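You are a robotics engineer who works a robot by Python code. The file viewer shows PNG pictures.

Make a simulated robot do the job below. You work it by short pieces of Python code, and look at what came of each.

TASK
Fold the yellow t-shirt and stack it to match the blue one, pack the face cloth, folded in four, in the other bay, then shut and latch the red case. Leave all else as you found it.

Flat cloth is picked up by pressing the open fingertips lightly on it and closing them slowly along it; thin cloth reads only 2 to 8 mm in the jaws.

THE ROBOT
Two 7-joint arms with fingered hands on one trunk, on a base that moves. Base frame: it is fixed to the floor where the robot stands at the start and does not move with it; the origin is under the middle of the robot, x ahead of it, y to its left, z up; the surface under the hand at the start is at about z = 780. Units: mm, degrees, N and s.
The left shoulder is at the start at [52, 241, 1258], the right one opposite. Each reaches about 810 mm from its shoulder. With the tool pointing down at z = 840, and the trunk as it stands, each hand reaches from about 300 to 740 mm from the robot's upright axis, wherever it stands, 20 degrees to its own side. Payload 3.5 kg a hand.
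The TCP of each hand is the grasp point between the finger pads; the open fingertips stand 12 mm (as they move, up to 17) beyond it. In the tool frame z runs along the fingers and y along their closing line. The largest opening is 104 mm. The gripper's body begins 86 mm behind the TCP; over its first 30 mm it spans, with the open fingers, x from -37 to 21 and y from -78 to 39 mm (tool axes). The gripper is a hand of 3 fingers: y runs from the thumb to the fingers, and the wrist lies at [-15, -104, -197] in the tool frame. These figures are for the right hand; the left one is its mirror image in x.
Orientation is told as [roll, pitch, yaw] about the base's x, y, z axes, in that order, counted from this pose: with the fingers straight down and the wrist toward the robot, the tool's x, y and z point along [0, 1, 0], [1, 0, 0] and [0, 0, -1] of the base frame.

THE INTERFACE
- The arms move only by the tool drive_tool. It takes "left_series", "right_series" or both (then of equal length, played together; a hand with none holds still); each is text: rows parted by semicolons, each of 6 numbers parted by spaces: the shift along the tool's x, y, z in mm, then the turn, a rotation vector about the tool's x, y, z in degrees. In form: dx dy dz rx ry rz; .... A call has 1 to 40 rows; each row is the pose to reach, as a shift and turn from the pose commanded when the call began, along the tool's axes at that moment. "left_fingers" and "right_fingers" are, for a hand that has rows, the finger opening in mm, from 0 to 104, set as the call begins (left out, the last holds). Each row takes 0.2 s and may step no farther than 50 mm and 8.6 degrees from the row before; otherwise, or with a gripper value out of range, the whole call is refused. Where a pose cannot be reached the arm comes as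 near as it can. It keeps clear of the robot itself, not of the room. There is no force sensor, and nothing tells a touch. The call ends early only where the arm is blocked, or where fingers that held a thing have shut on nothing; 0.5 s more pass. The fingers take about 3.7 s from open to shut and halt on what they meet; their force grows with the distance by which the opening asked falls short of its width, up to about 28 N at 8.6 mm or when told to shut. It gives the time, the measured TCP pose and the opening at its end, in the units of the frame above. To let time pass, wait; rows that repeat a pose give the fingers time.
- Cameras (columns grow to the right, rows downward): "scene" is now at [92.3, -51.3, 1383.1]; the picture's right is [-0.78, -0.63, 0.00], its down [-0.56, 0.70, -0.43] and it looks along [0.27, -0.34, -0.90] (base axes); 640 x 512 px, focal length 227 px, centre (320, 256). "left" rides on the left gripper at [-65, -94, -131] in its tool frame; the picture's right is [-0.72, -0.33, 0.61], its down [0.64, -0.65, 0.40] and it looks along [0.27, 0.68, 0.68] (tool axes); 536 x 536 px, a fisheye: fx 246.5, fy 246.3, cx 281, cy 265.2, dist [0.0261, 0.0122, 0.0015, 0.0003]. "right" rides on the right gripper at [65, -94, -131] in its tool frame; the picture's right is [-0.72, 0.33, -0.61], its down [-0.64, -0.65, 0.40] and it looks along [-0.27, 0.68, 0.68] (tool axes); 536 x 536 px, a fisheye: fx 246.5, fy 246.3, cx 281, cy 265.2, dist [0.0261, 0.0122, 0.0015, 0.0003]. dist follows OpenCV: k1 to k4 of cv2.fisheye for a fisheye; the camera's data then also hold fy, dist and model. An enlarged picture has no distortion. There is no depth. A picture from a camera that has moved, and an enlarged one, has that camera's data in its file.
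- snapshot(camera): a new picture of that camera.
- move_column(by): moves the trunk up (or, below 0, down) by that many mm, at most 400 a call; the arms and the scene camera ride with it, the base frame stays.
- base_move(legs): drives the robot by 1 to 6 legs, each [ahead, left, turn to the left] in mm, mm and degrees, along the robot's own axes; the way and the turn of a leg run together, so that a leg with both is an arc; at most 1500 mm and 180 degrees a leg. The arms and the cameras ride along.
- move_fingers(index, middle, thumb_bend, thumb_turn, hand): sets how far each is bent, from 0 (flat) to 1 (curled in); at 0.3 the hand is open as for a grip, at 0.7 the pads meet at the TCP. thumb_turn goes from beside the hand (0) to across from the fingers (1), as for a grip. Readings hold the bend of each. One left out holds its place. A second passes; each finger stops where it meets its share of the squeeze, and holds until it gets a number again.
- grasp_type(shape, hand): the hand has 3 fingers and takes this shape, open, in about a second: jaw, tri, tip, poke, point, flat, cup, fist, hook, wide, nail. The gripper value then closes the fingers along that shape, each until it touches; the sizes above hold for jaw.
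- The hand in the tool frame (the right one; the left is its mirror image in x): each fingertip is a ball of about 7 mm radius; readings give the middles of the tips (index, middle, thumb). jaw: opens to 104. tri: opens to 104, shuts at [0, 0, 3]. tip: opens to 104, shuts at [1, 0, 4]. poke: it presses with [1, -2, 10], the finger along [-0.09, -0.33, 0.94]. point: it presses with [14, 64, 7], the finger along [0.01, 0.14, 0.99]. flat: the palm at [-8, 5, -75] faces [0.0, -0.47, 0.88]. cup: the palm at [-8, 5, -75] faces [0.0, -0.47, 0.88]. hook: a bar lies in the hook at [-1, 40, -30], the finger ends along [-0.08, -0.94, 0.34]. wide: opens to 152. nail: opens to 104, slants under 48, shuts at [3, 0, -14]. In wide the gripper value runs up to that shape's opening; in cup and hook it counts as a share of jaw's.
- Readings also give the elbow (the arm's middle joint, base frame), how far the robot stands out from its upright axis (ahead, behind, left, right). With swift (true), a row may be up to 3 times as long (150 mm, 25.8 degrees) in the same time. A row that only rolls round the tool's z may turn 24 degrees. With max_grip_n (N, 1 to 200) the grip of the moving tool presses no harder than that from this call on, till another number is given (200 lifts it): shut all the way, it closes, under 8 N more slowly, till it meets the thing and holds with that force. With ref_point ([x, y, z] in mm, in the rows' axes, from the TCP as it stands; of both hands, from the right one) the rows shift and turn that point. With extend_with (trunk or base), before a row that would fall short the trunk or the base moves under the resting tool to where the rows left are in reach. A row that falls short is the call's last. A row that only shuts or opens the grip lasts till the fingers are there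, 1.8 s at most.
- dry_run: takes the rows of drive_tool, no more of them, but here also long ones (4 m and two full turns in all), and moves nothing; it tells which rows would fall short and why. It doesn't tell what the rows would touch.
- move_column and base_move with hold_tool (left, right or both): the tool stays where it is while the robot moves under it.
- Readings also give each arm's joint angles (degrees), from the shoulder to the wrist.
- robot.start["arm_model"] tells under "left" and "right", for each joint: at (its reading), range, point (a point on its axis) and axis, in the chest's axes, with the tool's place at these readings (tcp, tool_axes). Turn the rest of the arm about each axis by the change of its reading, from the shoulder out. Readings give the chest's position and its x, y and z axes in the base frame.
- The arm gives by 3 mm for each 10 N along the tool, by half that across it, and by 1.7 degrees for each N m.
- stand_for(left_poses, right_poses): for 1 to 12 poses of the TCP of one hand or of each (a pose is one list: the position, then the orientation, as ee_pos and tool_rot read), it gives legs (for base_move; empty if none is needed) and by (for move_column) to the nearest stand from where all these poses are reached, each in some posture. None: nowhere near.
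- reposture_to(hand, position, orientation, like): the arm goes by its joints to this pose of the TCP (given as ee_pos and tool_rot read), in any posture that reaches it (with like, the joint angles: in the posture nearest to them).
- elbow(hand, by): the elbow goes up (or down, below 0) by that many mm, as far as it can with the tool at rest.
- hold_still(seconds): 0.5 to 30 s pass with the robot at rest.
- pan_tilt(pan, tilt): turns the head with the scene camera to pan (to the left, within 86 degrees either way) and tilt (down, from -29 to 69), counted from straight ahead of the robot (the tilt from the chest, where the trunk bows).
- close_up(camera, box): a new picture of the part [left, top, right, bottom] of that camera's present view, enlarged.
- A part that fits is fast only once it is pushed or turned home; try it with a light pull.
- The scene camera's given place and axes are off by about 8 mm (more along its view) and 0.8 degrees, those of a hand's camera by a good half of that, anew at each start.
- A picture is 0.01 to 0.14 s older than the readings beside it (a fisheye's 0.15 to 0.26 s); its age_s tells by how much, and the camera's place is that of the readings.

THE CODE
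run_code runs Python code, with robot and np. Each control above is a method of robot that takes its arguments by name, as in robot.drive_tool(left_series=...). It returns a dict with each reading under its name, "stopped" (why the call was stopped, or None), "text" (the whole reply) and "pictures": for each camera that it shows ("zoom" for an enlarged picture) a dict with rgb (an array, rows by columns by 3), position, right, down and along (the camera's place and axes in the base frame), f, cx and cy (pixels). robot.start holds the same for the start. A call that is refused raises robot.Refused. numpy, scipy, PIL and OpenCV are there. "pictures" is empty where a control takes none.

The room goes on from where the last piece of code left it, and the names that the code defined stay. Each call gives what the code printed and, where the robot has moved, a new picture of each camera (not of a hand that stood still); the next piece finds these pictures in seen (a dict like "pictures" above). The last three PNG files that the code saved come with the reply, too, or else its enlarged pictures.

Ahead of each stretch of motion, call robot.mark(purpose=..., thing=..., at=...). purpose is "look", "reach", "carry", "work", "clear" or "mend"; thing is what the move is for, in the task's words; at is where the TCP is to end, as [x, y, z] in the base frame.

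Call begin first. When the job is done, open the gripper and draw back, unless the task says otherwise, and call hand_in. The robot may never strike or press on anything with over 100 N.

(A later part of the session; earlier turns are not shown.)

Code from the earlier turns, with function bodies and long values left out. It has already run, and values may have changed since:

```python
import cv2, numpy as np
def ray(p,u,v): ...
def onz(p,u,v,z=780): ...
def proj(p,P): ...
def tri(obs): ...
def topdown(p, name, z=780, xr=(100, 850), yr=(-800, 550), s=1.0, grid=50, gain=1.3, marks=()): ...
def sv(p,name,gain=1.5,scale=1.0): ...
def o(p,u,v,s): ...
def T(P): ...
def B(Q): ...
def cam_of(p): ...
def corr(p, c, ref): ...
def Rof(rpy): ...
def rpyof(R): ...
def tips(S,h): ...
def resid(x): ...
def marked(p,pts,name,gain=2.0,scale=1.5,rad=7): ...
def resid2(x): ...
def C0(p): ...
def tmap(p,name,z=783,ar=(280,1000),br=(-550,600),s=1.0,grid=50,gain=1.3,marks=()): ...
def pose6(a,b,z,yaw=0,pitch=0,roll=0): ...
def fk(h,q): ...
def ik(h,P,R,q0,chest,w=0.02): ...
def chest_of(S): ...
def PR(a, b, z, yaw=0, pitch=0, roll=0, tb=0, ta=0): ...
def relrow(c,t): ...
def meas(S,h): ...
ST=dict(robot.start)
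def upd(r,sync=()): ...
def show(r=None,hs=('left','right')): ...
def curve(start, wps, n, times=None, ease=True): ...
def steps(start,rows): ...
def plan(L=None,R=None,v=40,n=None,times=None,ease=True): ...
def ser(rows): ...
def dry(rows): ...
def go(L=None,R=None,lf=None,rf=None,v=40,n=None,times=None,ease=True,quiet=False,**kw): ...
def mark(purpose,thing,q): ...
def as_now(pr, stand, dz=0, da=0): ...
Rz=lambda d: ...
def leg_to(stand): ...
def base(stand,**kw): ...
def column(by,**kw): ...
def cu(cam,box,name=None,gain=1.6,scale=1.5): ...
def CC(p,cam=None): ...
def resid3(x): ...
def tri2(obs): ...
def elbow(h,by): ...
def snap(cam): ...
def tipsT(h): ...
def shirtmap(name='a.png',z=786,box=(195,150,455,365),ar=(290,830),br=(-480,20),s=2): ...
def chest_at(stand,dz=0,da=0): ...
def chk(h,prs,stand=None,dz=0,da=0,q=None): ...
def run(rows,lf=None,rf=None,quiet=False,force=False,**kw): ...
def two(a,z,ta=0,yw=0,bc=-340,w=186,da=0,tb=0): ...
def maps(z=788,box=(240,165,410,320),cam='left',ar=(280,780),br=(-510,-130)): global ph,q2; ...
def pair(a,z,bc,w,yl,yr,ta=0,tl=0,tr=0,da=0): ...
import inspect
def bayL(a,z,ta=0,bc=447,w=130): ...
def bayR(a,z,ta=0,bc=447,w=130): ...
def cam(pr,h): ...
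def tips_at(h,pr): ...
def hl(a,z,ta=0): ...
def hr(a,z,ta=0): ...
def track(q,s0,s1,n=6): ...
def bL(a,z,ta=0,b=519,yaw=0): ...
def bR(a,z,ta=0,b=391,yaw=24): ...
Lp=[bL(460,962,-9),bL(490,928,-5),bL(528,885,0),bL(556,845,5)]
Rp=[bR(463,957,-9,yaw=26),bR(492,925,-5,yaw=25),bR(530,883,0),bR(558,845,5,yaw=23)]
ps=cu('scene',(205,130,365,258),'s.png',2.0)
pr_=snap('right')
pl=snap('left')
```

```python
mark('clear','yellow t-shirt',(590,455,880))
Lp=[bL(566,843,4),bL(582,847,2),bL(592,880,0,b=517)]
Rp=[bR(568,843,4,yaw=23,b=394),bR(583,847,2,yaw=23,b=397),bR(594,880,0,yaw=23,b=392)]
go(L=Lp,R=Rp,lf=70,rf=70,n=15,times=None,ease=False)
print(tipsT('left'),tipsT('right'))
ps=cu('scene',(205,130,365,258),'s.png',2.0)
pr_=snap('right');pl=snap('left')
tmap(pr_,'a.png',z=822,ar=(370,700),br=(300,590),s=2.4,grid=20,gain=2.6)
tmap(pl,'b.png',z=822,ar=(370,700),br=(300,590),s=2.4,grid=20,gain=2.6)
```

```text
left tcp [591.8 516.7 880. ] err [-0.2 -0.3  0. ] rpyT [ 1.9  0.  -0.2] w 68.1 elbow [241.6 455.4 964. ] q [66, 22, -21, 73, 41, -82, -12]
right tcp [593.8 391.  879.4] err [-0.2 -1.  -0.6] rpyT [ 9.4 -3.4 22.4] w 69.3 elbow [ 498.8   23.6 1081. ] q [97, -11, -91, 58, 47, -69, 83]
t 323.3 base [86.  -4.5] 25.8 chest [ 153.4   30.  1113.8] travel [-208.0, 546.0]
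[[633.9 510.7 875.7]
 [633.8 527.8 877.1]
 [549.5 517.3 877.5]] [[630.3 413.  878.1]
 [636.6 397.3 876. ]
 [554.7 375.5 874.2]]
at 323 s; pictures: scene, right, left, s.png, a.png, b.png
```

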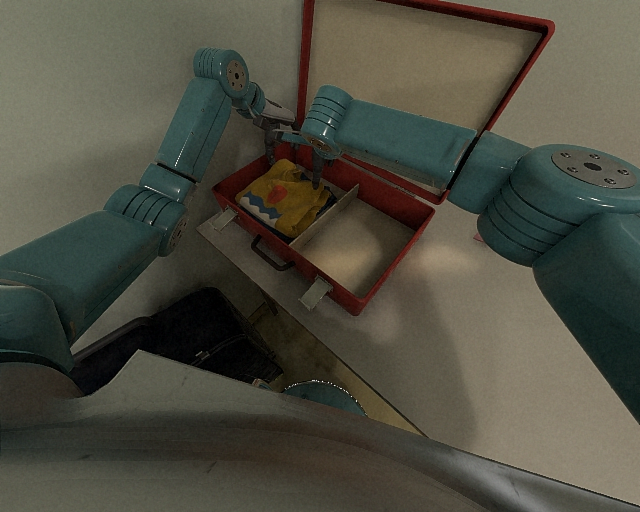

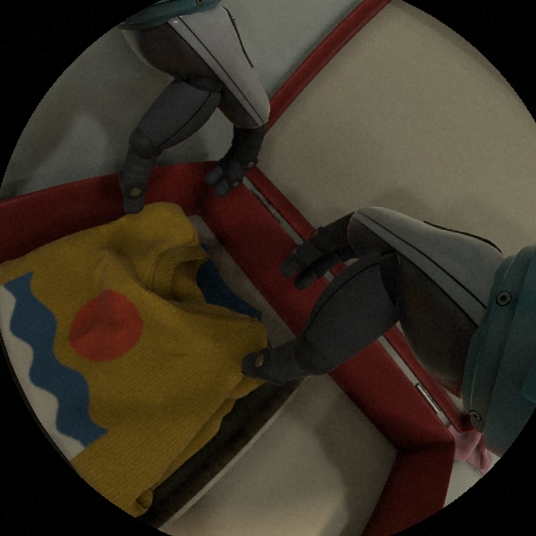

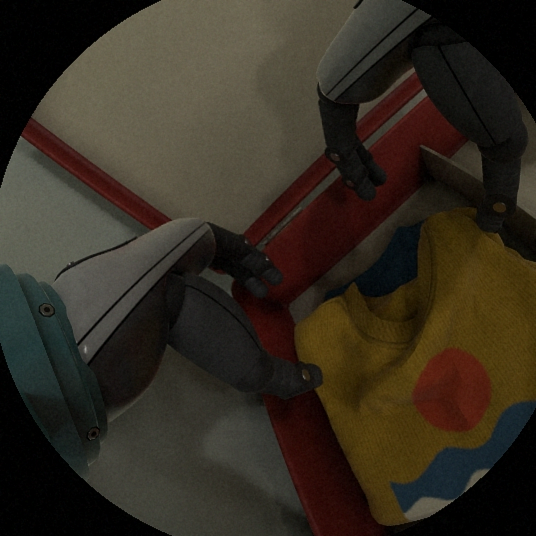

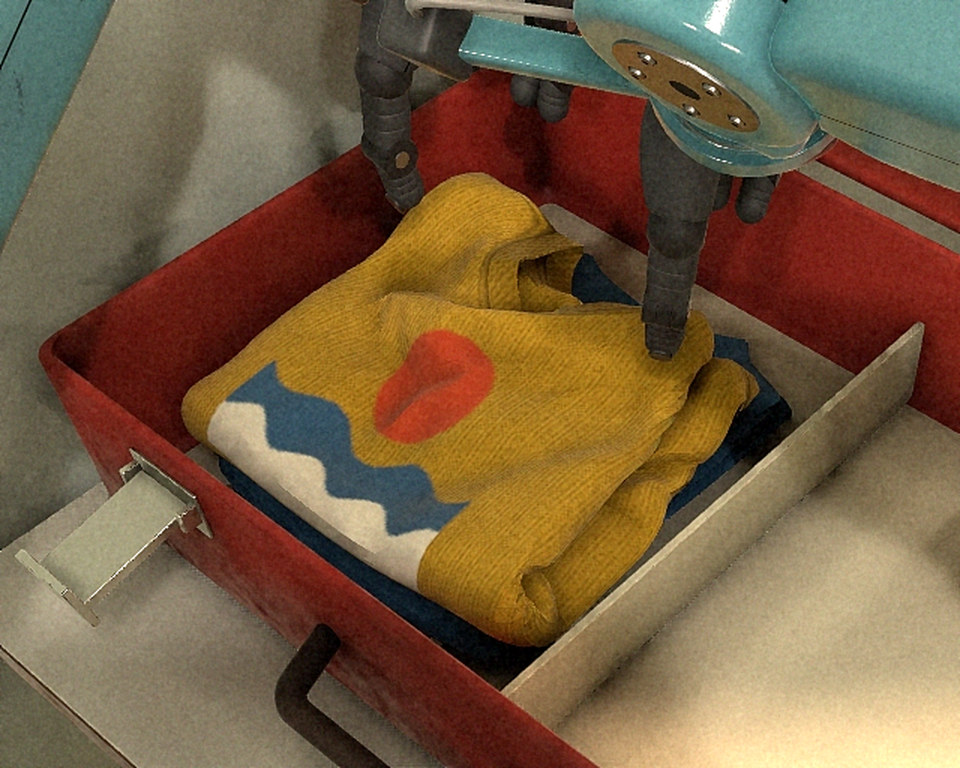

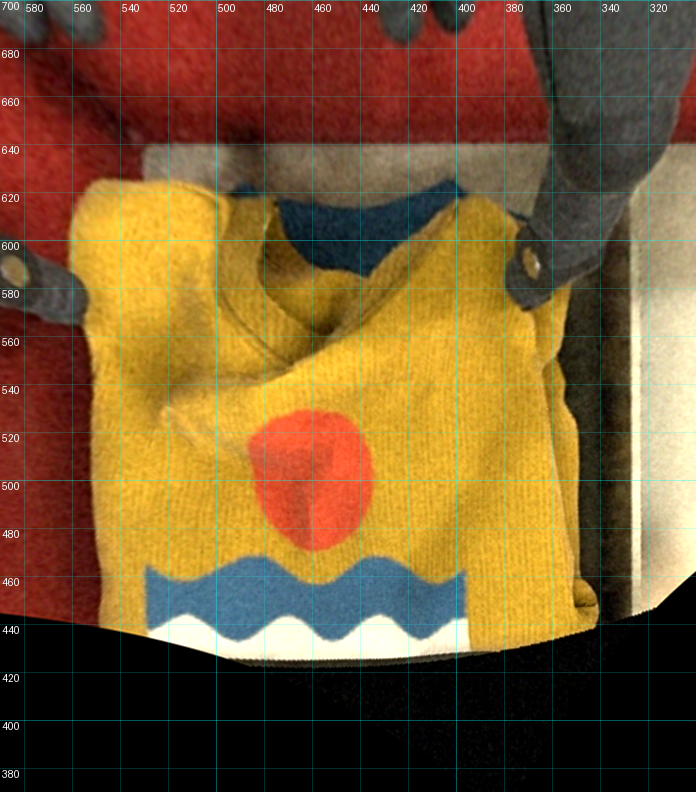

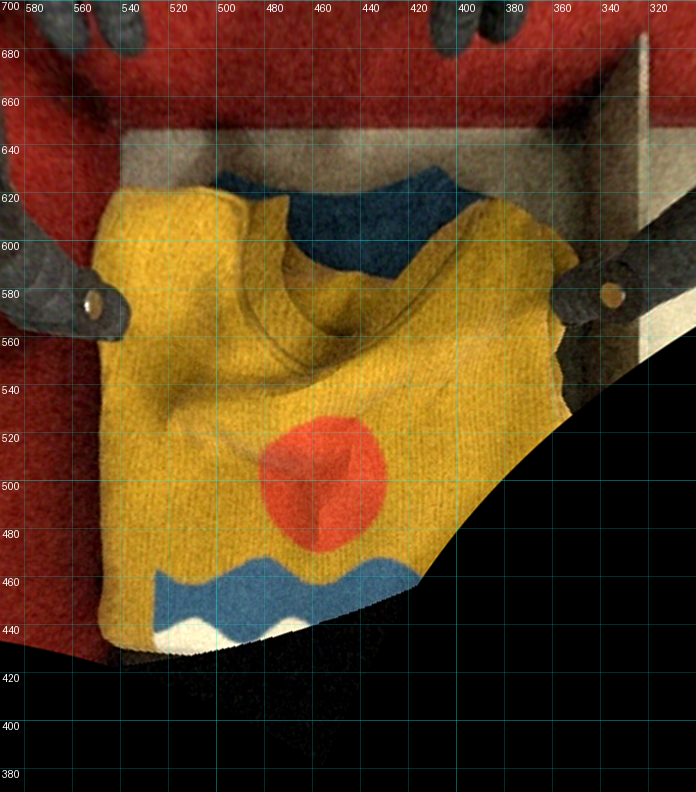

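```python
pr_=cu('right',(110,180,300,400),'r.png',2.8)
pl=cu('left',(280,180,500,400),'l.png',3.0)
ps=cu('scene',(265,150,345,222),'s.png',2.2)
```

```text
at 323 s; pictures: r.png, l.png, s.png
```

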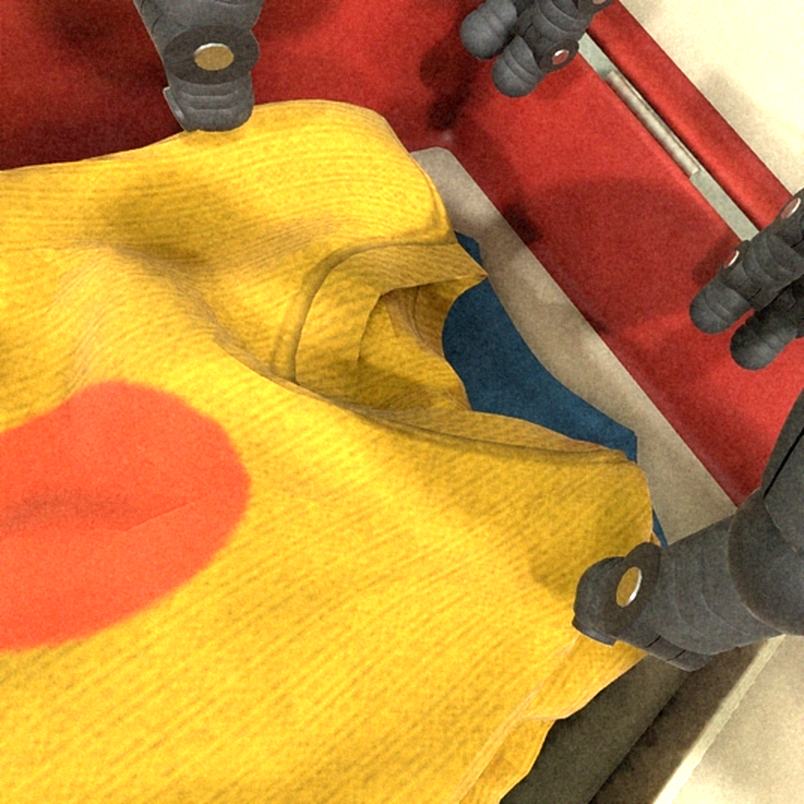

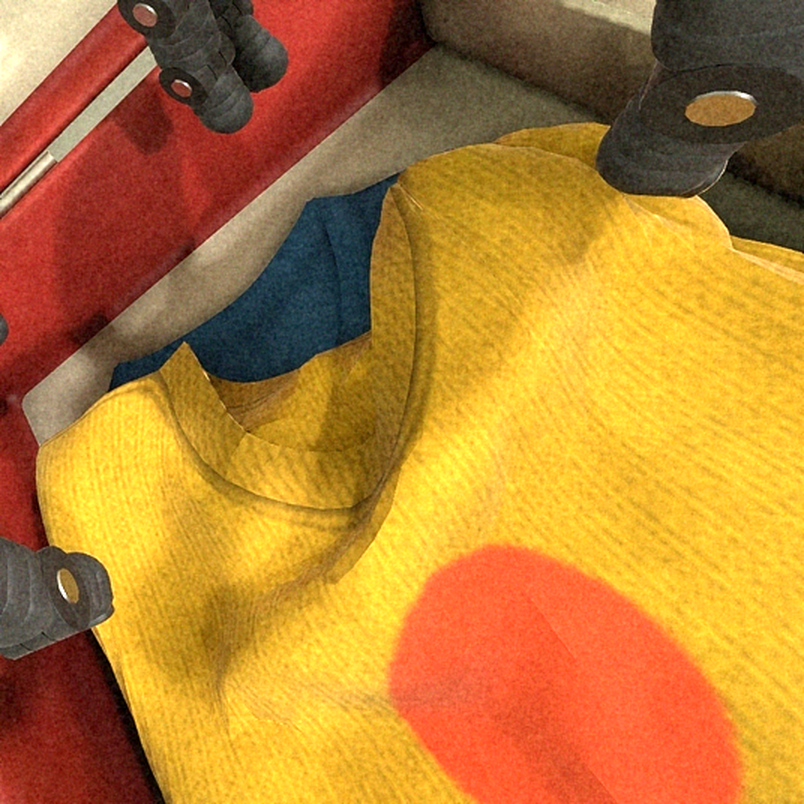

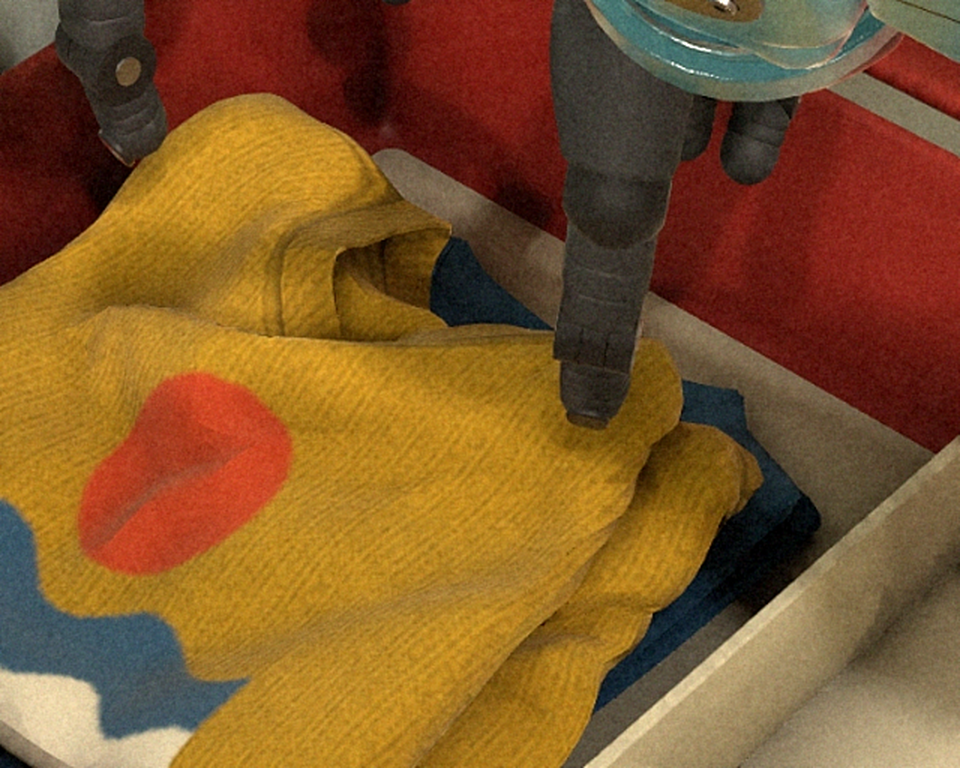

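```python
print('L collar tip',tri2([o(pr_,487,273,1.5),o(pl,184,342,1.5),o(ps,451,227,1.5)]))
print('L collar seam',tri2([o(pr_,456,243,1.5),o(pl,162,372,1.5),o(ps,402,201,1.5)]))
print('R collar seam',tri2([o(pr_,630,461,1.5),o(pl,398,180,1.5)]))
print('blue R tip',tri2([o(pr_,636,433,1.5),o(pl,310,199,1.5),o(ps,741,390,1.5)]))
print('blue L tip',tri2([o(pr_,478,240,1.5),o(pl,119,364,1.5),o(ps,466,240,1.5)]))
print('L apex',tri2([o(pr_,310,101,1.5),o(pl,50,500,1.5),o(ps,250,95,1.5)]))
print('pucker',tri2([o(pr_,100,245,1.5),o(pl,222,680,1.5),o(ps,108,310,1.5)]))
for z in (810,820,830): print(z,T(onz(ps,756/1.5,482/1.5,z)),T(onz(pl,315/1.5,355/1.5,z)),T(onz(pr_,466/1.5,395/1.5,z)))
```

```text
L collar tip (array([605.3, 468.1, 839.4]), array([1.2, 1.8, 2.9]))
L collar seam (array([598.3, 478. , 846. ]), array([1.4, 1.5, 2.8]))
R collar seam (array([602.1, 394.9, 844.3]), array([0.4, 0.4]))
blue R tip (array([645.1, 403.6, 796.9]), array([0.7, 1.7, 2.2]))
blue L tip (array([643.1, 501.7, 795.7]), array([1.2, 1.4, 2.6]))
L apex (array([580.9, 521. , 863.3]), array([2.8, 1.4, 4.1]))
pucker (array([526.1, 512.7, 836.5]), array([0.3, 1.3, 1.5]))
810 [609.8 372.  810. ] [584.  445.9 810. ] [592.5 444.5 810. ]
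820 [601.2 365.6 820. ] [579.6 446.  820. ] [587.1 441.9 820. ]
830 [592.6 359.1 830. ] [575.3 446.1 830. ] [581.8 439.3 830. ]
at 323 s; pictures: none, as the robot has not moved
```

```python
mark('mend','yellow t-shirt',(578,450,827))
go(L=[bL(590,828,5,b=516)],R=[bR(590,826,5,yaw=23,b=390)],v=18,quiet=True)
print(tipsT('left'),tipsT('right'))
go(L=[bL(578,828,3,b=516)],R=[bR(578,826,3,yaw=23,b=387)],lf=0,rf=0,n=13,ease=False,quiet=True)
print(ST['left_fingertips'],ST['right_fingertips'])
go(L=[bL(564,892,-10,b=516)],R=[bR(564,892,-10,yaw=24,b=387)],v=16)
ps=cu('scene',(205,130,365,258),'s.png',2.0)
pr_=cu('right',(110,150,340,400),'r.png',2.8)
pl=cu('left',(250,140,500,400),'l.png',3.0)
```

```text
[[631.1 509.2 820.2]
 [631.1 526.4 821.6]
 [547.2 515.7 829.5]] [[625.7 410.9 821.6]
 [631.8 395.2 818.9]
 [550.  373.4 823.9]]
[[-6.6, 8.0, 3.7], [10.7, 7.8, 4.3], [-0.6, -19.6, 3.8]] [[5.9, 3.6, 4.5], [-10.7, 1.9, 3.8], [0.2, -19.2, 3.0]]
left tcp [563.6 515.3 892.2] err [-0.4 -0.7  0.2] rpyT [ 1.8 -9.9 -0.1] w 0.1 elbow [191.9 464.6 929. ] q [55, 28, -14, 90, 44, -78, -9]
right tcp [563.9 385.7 891.9] err [-0.1 -1.3 -0.1] rpyT [  5.2 -12.9  24. ] w 0.0 elbow [ 499.1   22.7 1078. ] q [96, -11, -93, 70, 35, -78, 91]
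t 329.1 base [86.  -4.5] 25.8 chest [ 153.4   29.9 1113.7] travel [-208.0, 546.0]
at 330 s; pictures: scene, right, left, s.png, r.png, l.png
```

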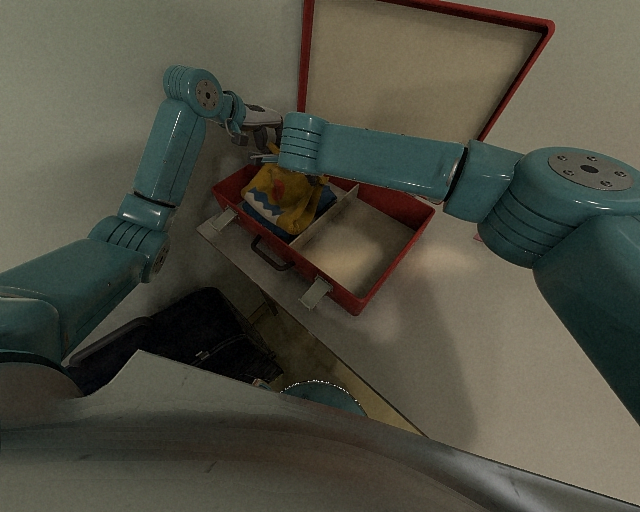

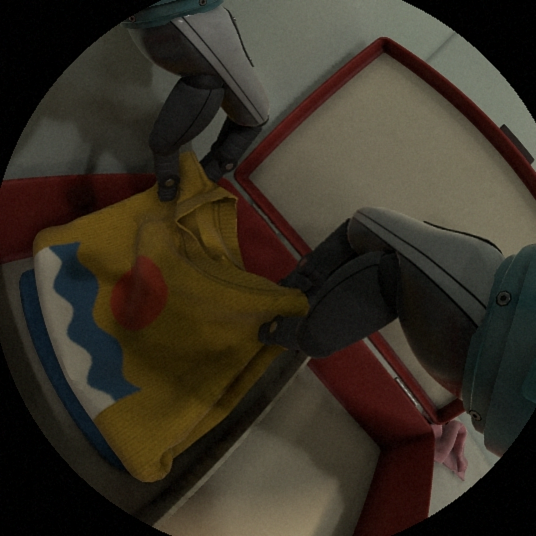

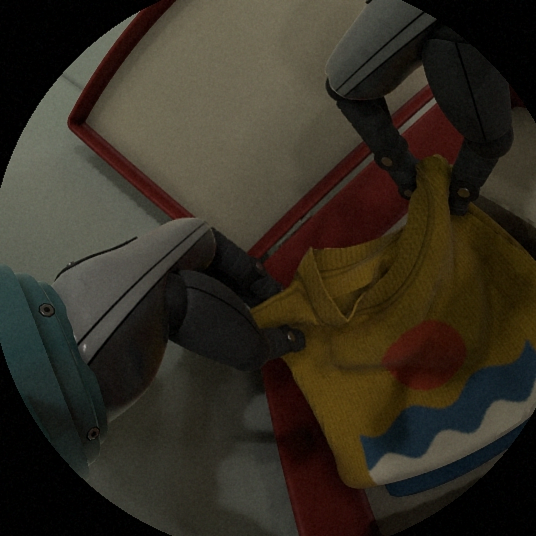

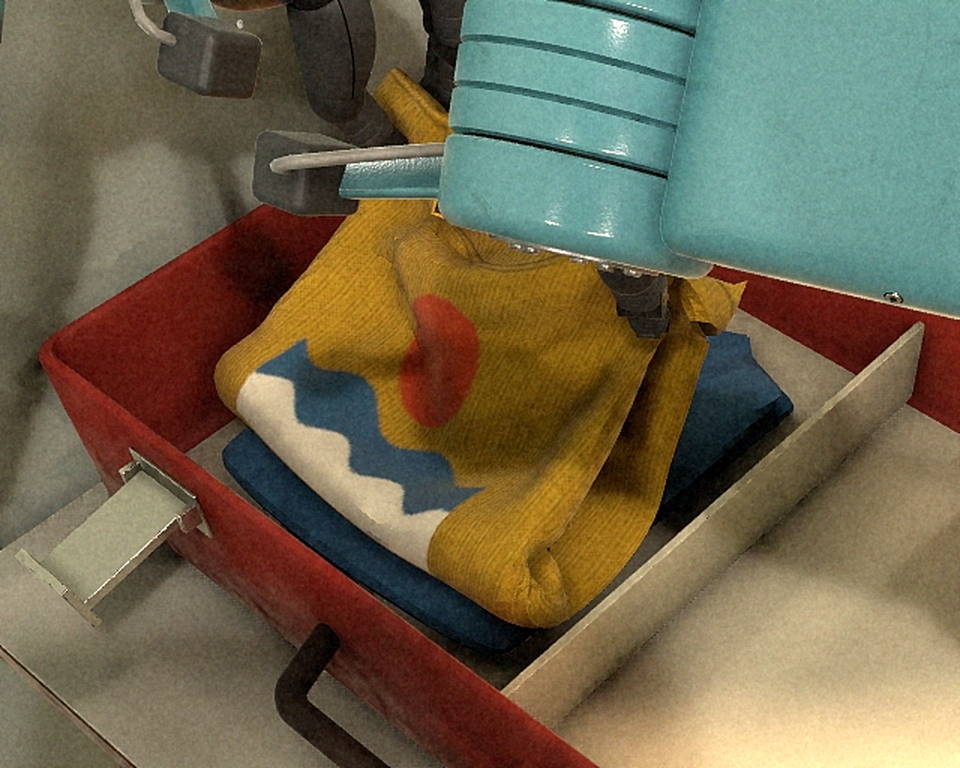

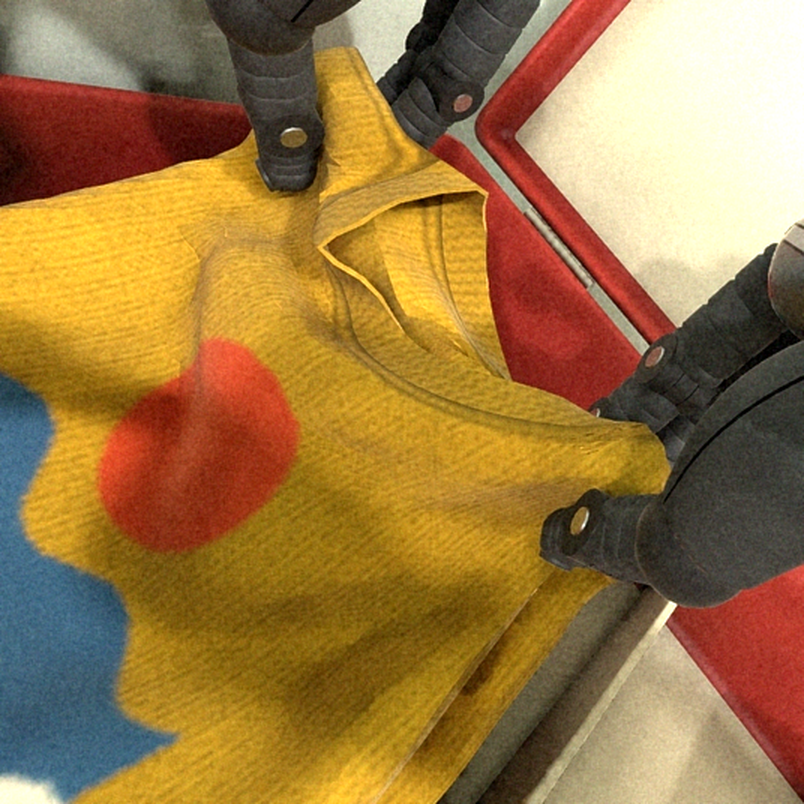

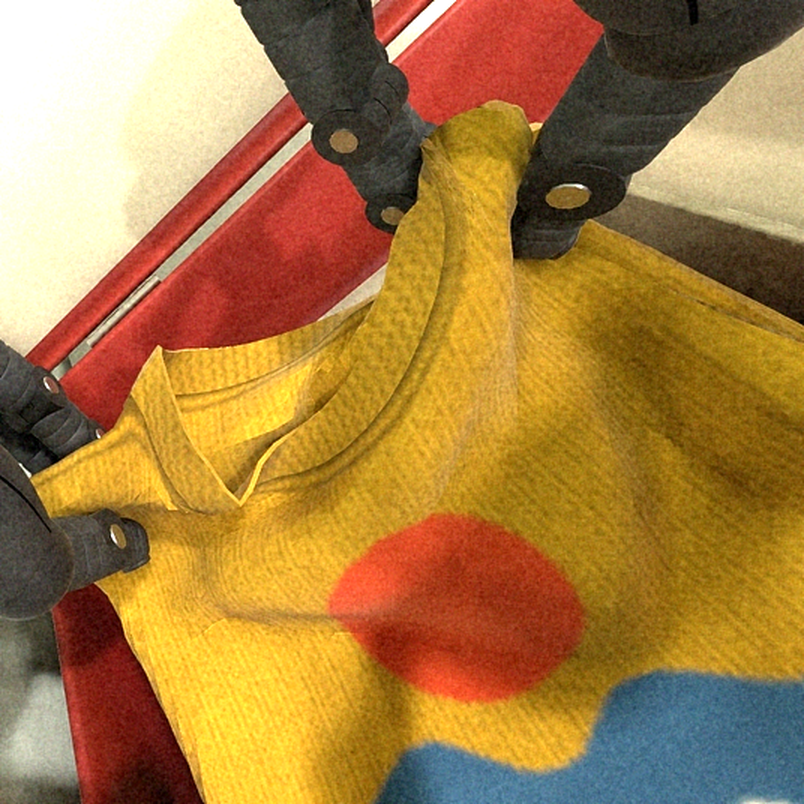

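```python
pr_=snap('right');pl=snap('left')
tmap(pr_,'a.png',z=815,ar=(370,600),br=(300,590),s=2.4,grid=20,gain=2.6)
tmap(pl,'b.png',z=815,ar=(370,600),br=(300,590),s=2.4,grid=20,gain=2.6)
tmap(ps,'c.png',z=815,ar=(370,600),br=(300,590),s=2.4,grid=20,gain=2.2)
```

```text
at 331 s; pictures: a.png, b.png, c.png
```

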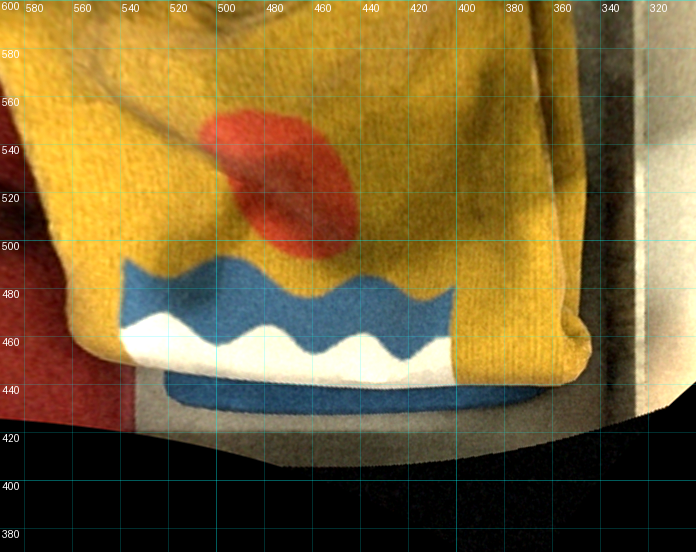

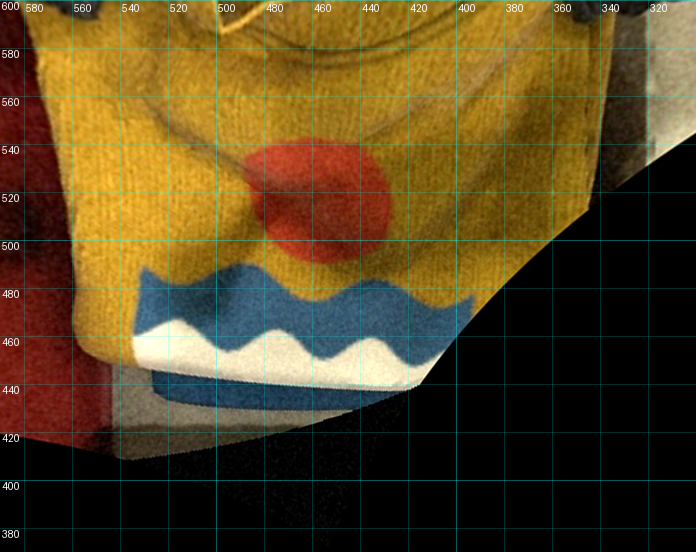

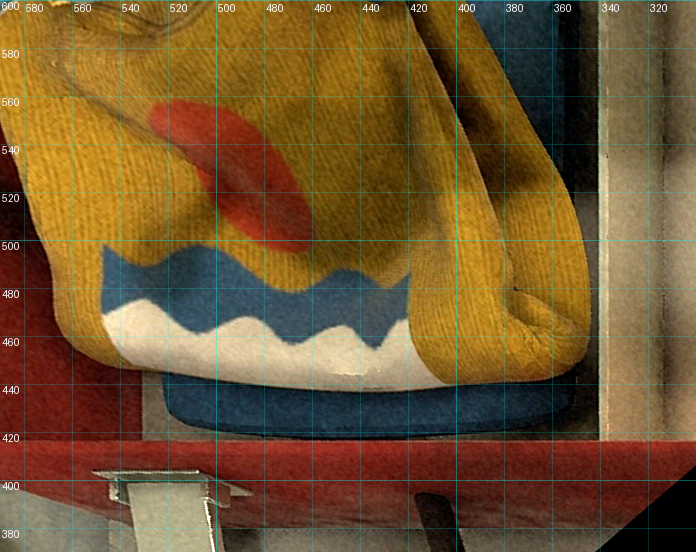

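```python
go(L=[bL(551,890,-14,b=514)],R=[bR(557,890,-14,yaw=24,b=386)],n=3,quiet=True)
mark('clear','yellow t-shirt',(580,450,915))
go(L=[bL(566,896,-14,b=514),bL(578,915,-12,b=512)],R=[bR(571,896,-14,yaw=24,b=390),bR(581,915,-12,yaw=24,b=386)],lf=70,rf=70,n=12,ease=False)
ps=cu('scene',(205,130,365,258),'s.png',2.0)
pr_=snap('right');pl=snap('left')
tmap(pr_,'a.png',z=820,ar=(370,700),br=(300,590),s=2.4,grid=20,gain=2.6)
tmap(pl,'b.png',z=820,ar=(370,700),br=(300,590),s=2.4,grid=20,gain=2.6)
```

```text
left tcp [577.5 511.4 915. ] err [-0.5 -0.6  0. ] rpyT [  1.8 -12.1  -0.1] w 68.8 elbow [203.6 463.9 938. ] q [58, 27, -15, 89, 43, -78, -9]
right tcp [581.3 385.3 914.6] err [ 0.3 -0.7 -0.4] rpyT [  4.4 -14.8  24.1] w 67.9 elbow [ 500.9   20.1 1080. ] q [96, -10, -89, 70, 32, -80, 87]
t 334.8 base [86.  -4.5] 25.8 chest [ 153.3   29.7 1114.2] travel [-208.0, 546.0]
at 335 s; pictures: scene, right, left, s.png, a.png, b.png
```

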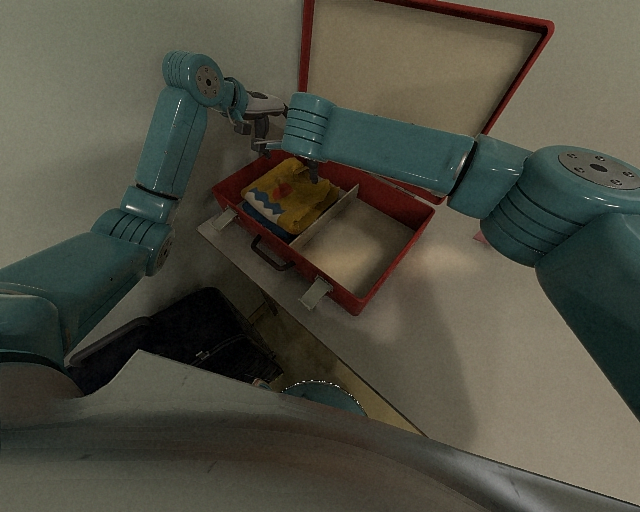

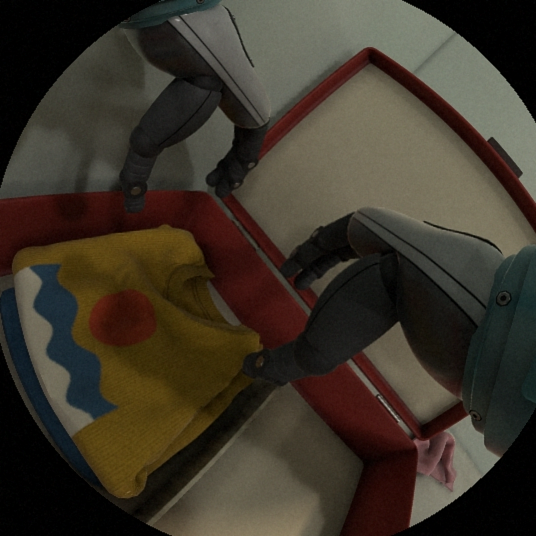

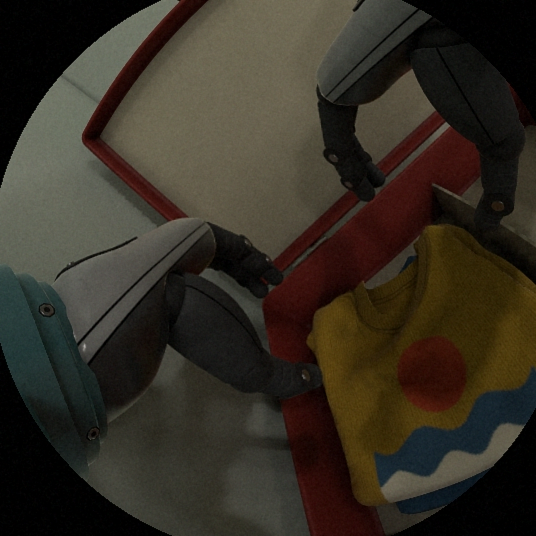

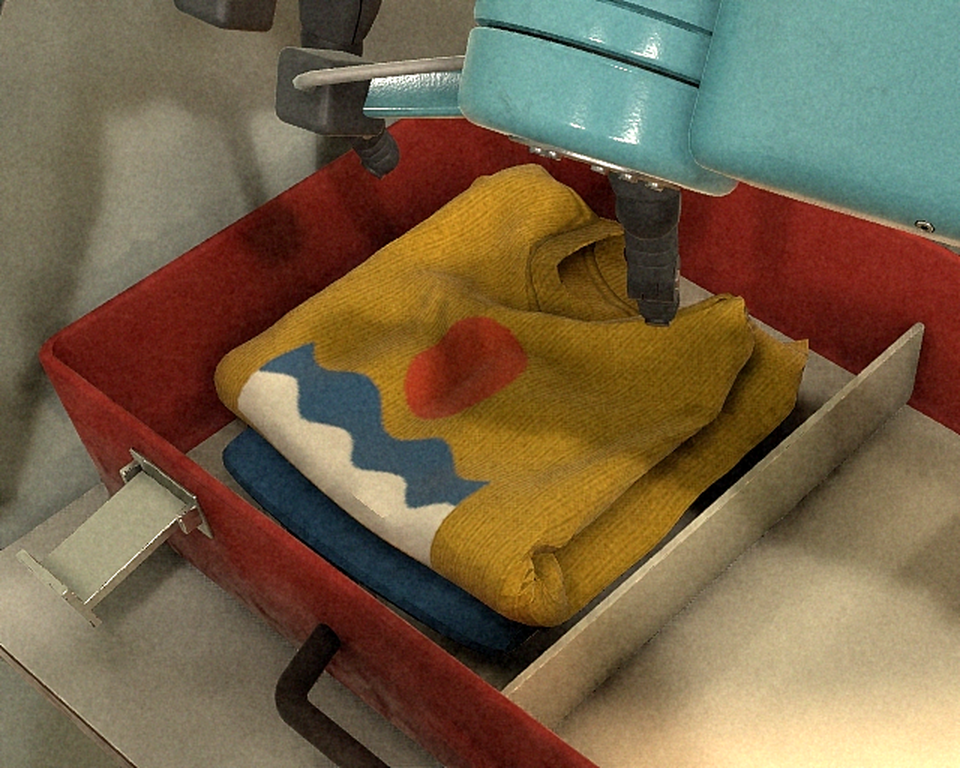

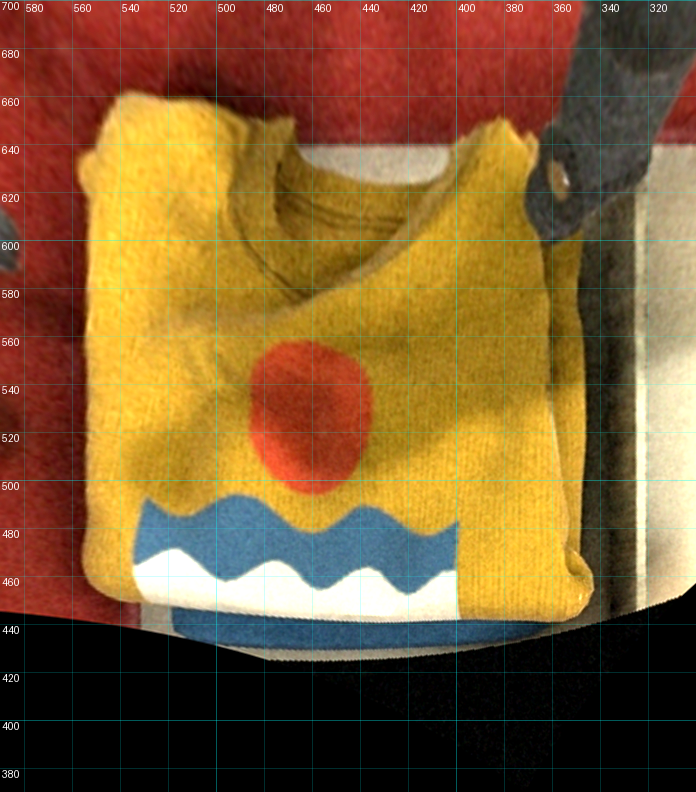

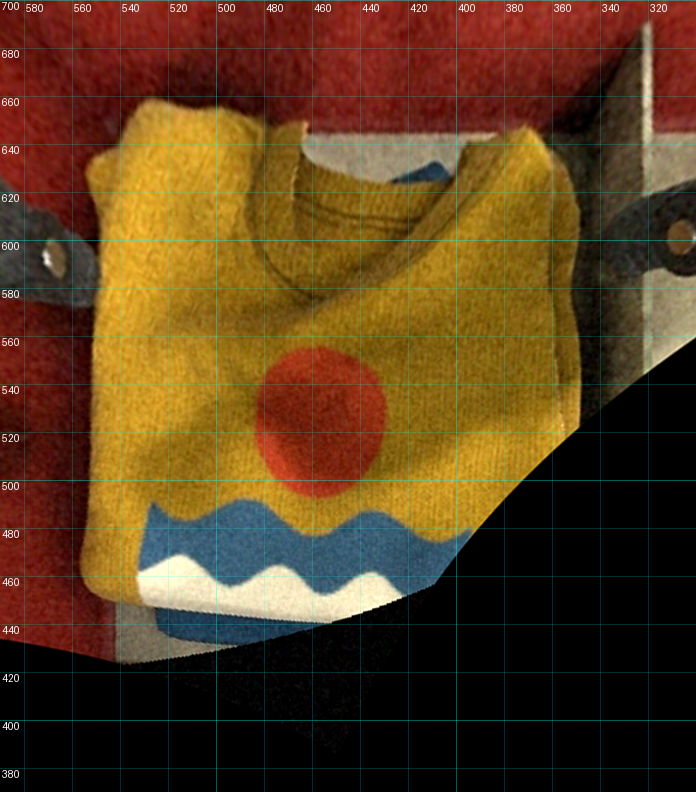

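```python
pr_=cu('right',(100,200,290,390),'r.png',2.8)
pl=cu('left',(290,200,490,400),'l.png',3.2)
ps=cu('scene',(270,148,350,212),'s.png',2.2)
```

```text
at 335 s; pictures: r.png, l.png, s.png
```

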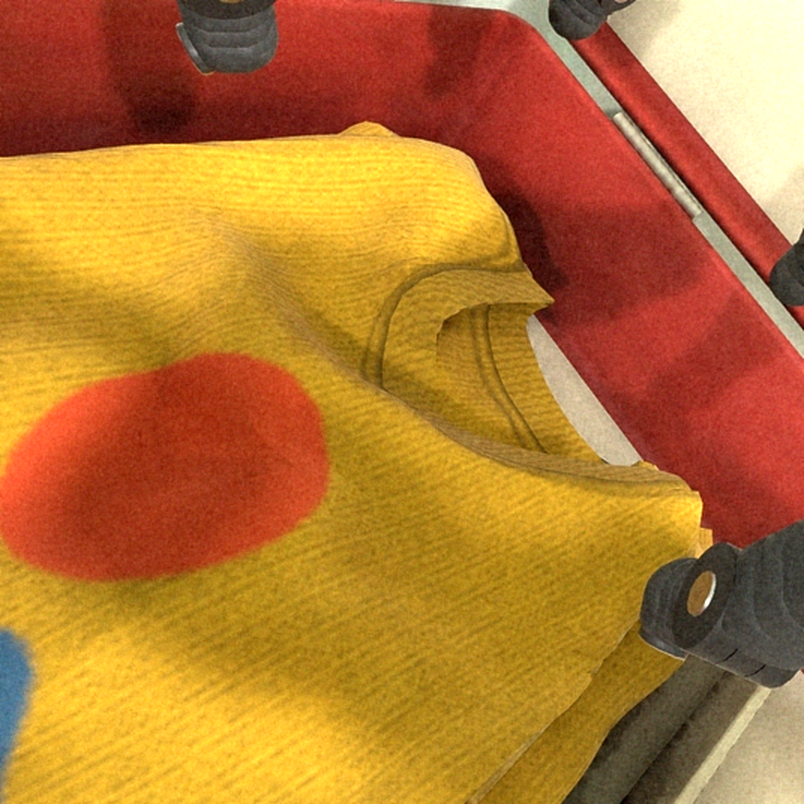

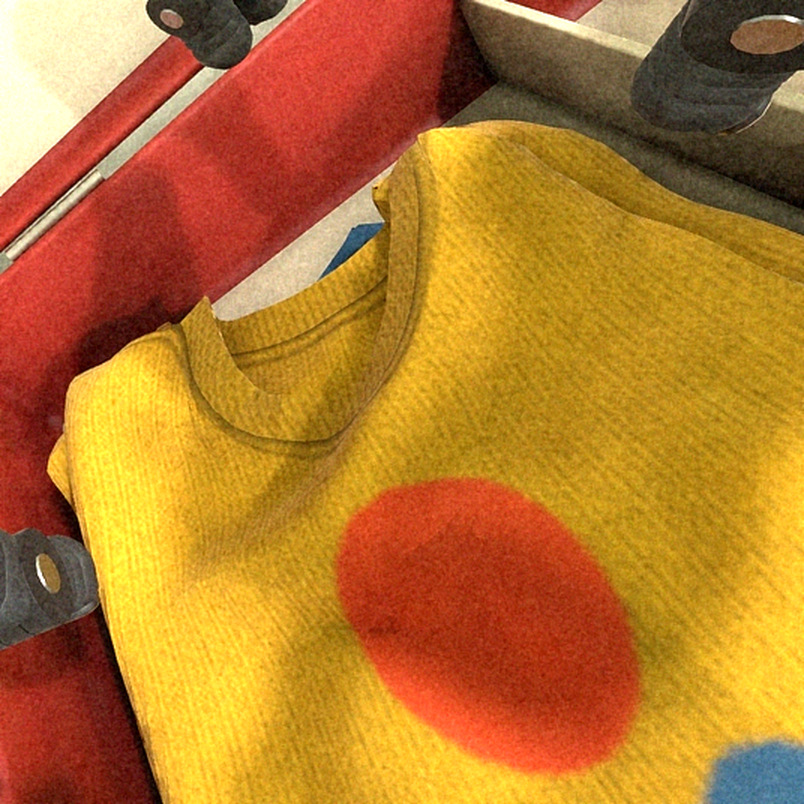

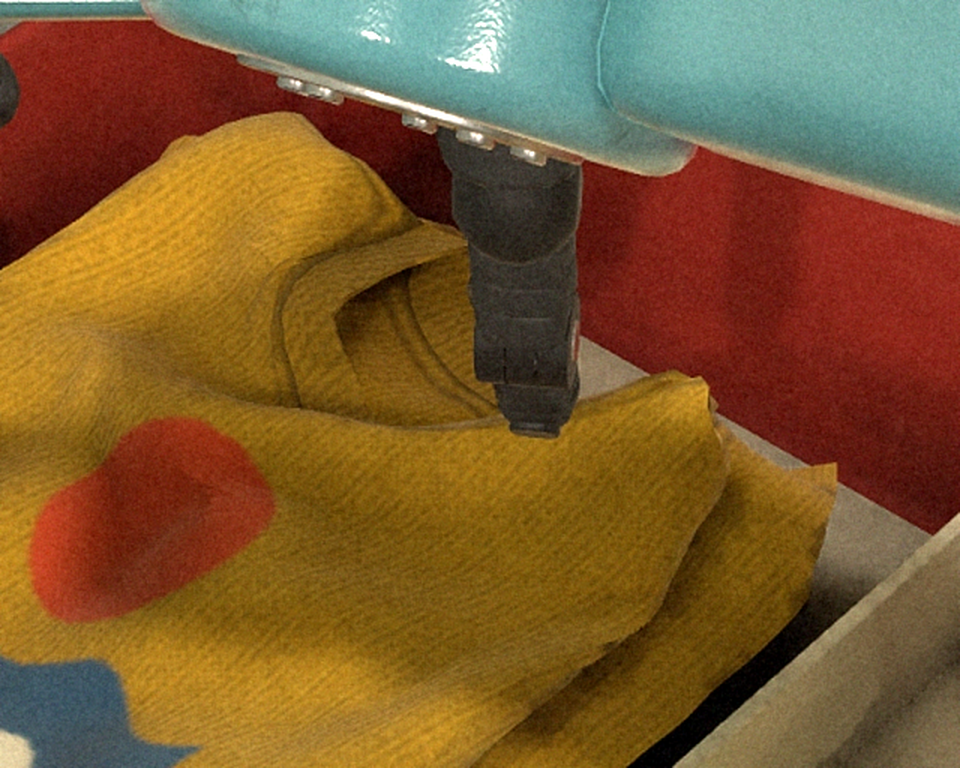

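```python
print('L collar tip',tri2([o(pr_,553,300,1.5),o(pl,206,297,1.5)]))
print('L collar seam',tri2([o(pr_,524,267,1.5),o(pl,180,326,1.5),o(ps,420,221,1.5)]))
print('L shoulder',tri2([o(pr_,465,155,1.5),o(pl,72,378,1.5),o(ps,298,114,1.5)]))
print('L hem bump',tri2([o(pr_,367,122,1.5),o(pl,48,465,1.5),o(ps,182,138,1.5)]))
print('R tip',tri2([o(pr_,699,492,1.5),o(pl,420,134,1.5),o(ps,705,379,1.5)]))
print('R hem corner',tri2([o(pr_,712,530,1.5),o(ps,836,463,1.5)]))
print('neck front',tri2([o(pr_,382,388,1.5),o(pl,325,446,1.5),o(ps,298,405,1.5)]))
print('sun top',tri2([o(pr_,290,375,1.5),o(pl,400,482,1.5),o(ps,215,428,1.5)]))
```

```text
L collar tip (array([633.9, 460.7, 836.1]), array([0.3, 0.3]))
L collar seam (array([619.4, 471.1, 846.7]), array([2.3, 1.6, 3.1]))
L shoulder (array([622.6, 511.8, 854. ]), array([1.3, 2.7, 3.3]))
L hem bump (array([611.6, 541. , 839. ]), array([1.3, 2. , 2.9]))
R tip (array([613.4, 382.6, 854.6]), array([1.8, 2. , 3.2]))
R hem corner (array([643.7, 368.5, 818.9]), array([2.2, 2.2]))
neck front (array([565.5, 457.7, 834.2]), array([3.9, 2.1, 3.2]))
sun top (array([535.9, 452.2, 854.8]), array([4.1, 4.9, 4.9]))
at 335 s; pictures: none, as the robot has not moved
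```

```python
import cv2
from scipy.ndimage import uniform_filter, gaussian_filter
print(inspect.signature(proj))
pr_=cu('right',(0,215,280,505),'r.png',2.8)
pl=cu('left',(290,215,536,515),'l.png',3.2)
def warp(p,A,Bb,z,dz=(0,0)):
    Q=np.stack([A+dz[0],Bb+dz[1],np.full_like(A,z)],-1).reshape(-1,3)
    th=np.radians(-16.5)
    o0=B(np.array([0,0,0.])); ex=B(np.array([1,0,0.]))-o0; ey=B(np.array([0,1,0.]))-o0
    Pb=o0+Q[:,:1]*ex+Q[:,1:2]*ey+Q[:,2:3]*np.array([0,0,1.])
    uv=np.array(proj(p,Pb))
    if uv.shape[0]==2 and uv.shape[1]!=2: uv=uv.T
    g=p['rgb'].astype(np.float32)[...,:2].mean(-1)
    return cv2.remap(g,uv[:,0].reshape(A.shape).astype(np.float32),uv[:,1].reshape(A.shape).astype(np.float32),cv2.INTER_LINEAR,borderValue=0)
def hmap(p1,p2,ar,br,zs,s=2,win=7,name='h.png',off=(0,0),zr=None):
    A,Bb=np.meshgrid(np.arange(ar[1],ar[0],-1/s),np.arange(br[1],br[0],-1/s),indexing='ij')
    sc=[]
    for z in zs:
        a=warp(p1,A,Bb,z); b=warp(p2,A,Bb,z,off)
        a=gaussian_filter(a,0.8)-gaussian_filter(a,5*s); b=gaussian_filter(b,0.8)-gaussian_filter(b,5*s)
        w=win*s/2
        n=gaussian_filter(a*b,w)/np.sqrt(gaussian_filter(a*a,w)*gaussian_filter(b*b,w)+1e-3)
        sc.append(n)
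    sc=np.array(sc); Z=np.array(zs)[sc.argmax(0)]; C=sc.max(0)
    return A,Bb,Z,C
for off in [(-3,0),(-2,0),(-1,0),(0,0),(1,0)]:
    A,Bb,Z,C=hmap(pr_,pl,(430,660),(340,560),list(range(800,870,2)),s=1.5,off=off)
    print(off,C.mean())
```

```text
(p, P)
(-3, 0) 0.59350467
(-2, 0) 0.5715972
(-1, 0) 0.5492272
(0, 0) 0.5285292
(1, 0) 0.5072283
at 335 s; pictures: r.png, l.png
```

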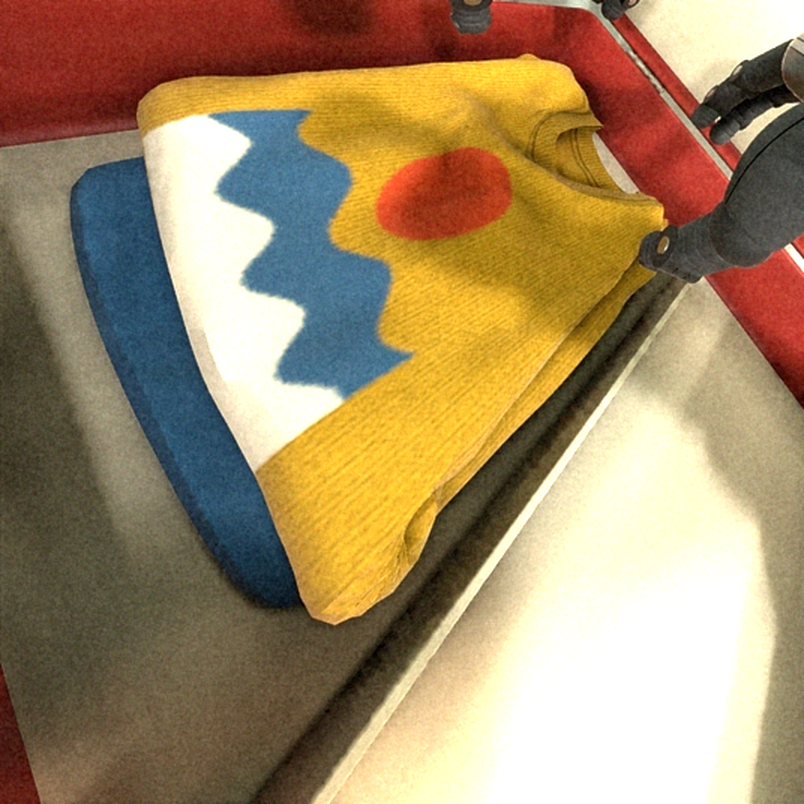

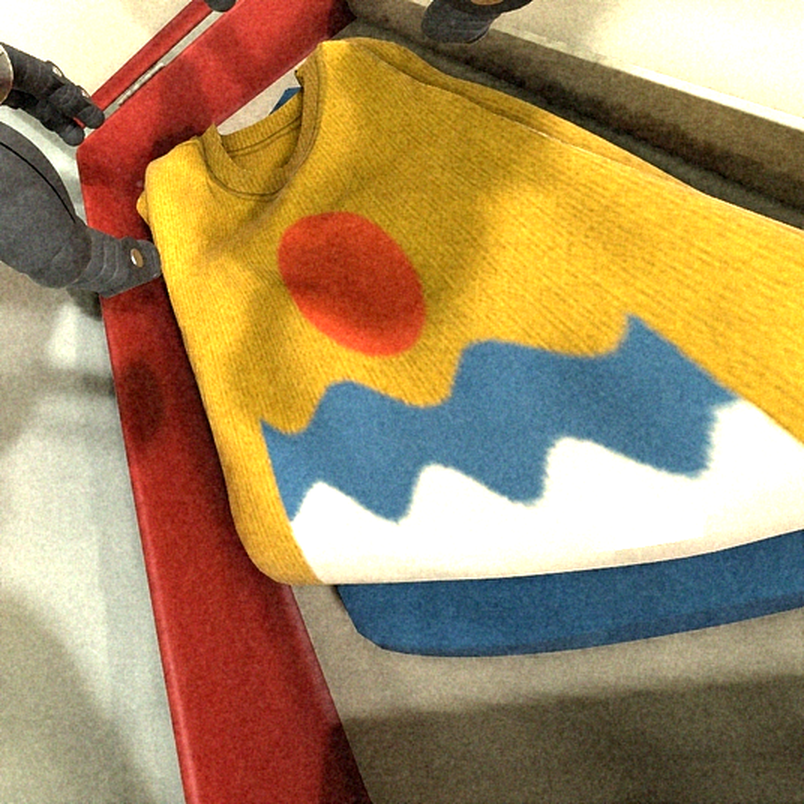

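```python
best=None
for off in [(-5,0),(-4,0),(-3,0)]:
    A,Bb,Z,C=hmap(pr_,pl,(410,660),(340,560),list(range(790,870,2)),s=1.5,off=off,win=12)
    print(off,C.mean())
    if best is None or C.mean()>best[3].mean(): best=(A,Bb,Z,C)
A,Bb,Z,C=best
np.set_printoptions(linewidth=200)
print('b   ',Bb[0,15::22].round().astype(int))
for i in range(10,A.shape[0],22): print(int(A[i,0]),[ (int(z) if c>0.55 else 0) for z,c in zip(Z[i,15::22],C[i,15::22])])
for nm,a,b in [('waveL',(310,111),(261,420)),('waveR',(413,353),(631,315)),('crest1',(250,143),(318,482)),('crest2',(275,232),(433,464)),('crest3',(305,318),(570,437)),('whiteR',(345,397),(738,400))]:
    print(nm,tri2([o(pr_,*a,1.5),o(pl,*b,1.5)]))
```

```text
(-5, 0) 0.52954084
(-4, 0) 0.50434464
(-3, 0) 0.47907564
b    [550 535 521 506 491 477 462 447 433 418 403 389 374 359 345]
653 [0, 0, 0, 0, 0, 0, 802, 802, 802, 804, 806, 0, 0, 832, 0]
638 [0, 840, 0, 0, 0, 0, 0, 814, 814, 818, 816, 0, 0, 0, 0]
624 [0, 840, 840, 824, 828, 828, 0, 0, 0, 0, 0, 0, 0, 0, 0]
609 [820, 0, 842, 828, 830, 828, 828, 0, 0, 0, 0, 838, 0, 0, 790]
594 [826, 828, 0, 0, 818, 0, 0, 0, 828, 832, 836, 0, 0, 794, 0]
580 [826, 828, 0, 0, 0, 0, 0, 834, 0, 836, 840, 0, 860, 0, 0]
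565 [822, 826, 0, 0, 0, 828, 836, 838, 842, 842, 0, 0, 0, 0, 0]
550 [820, 824, 0, 816, 0, 840, 842, 844, 852, 856, 0, 0, 0, 802, 0]
536 [818, 824, 0, 0, 0, 0, 0, 0, 0, 0, 0, 0, 0, 0, 0]
521 [818, 824, 0, 822, 812, 0, 0, 0, 824, 0, 0, 0, 834, 0, 0]
506 [818, 824, 0, 0, 828, 802, 816, 828, 0, 836, 834, 832, 0, 0, 0]
492 [818, 824, 0, 830, 836, 796, 820, 828, 0, 840, 0, 0, 0, 0, 0]
477 [818, 824, 828, 0, 832, 0, 0, 824, 790, 0, 826, 0, 0, 0, 0]
462 [0, 826, 832, 0, 826, 792, 0, 824, 790, 826, 828, 0, 0, 0, 0]
448 [0, 0, 838, 834, 834, 836, 836, 826, 832, 826, 0, 0, 0, 0, 0]
433 [0, 0, 806, 820, 820, 824, 828, 820, 826, 824, 0, 0, 0, 0, 0]
418 [0, 792, 792, 790, 792, 790, 794, 796, 0, 0, 0, 0, 0, 0, 0]
waveL (array([490.1, 522.3, 828.4]), array([0.7, 0.7]))
waveR (array([478.8, 398.2, 838.8]), array([0.6, 0.6]))
crest1 (array([469.5, 511. , 827.6]), array([0.8, 0.8]))
crest2 (array([465.5, 472.5, 818.7]), array([1., 1.]))
crest3 (array([462.2, 433.2, 823.5]), array([0.8, 0.8]))
whiteR (array([460.5, 399.4, 838.9]), array([0.9, 0.9]))
at 335 s; pictures: none, as the robot has not moved
```

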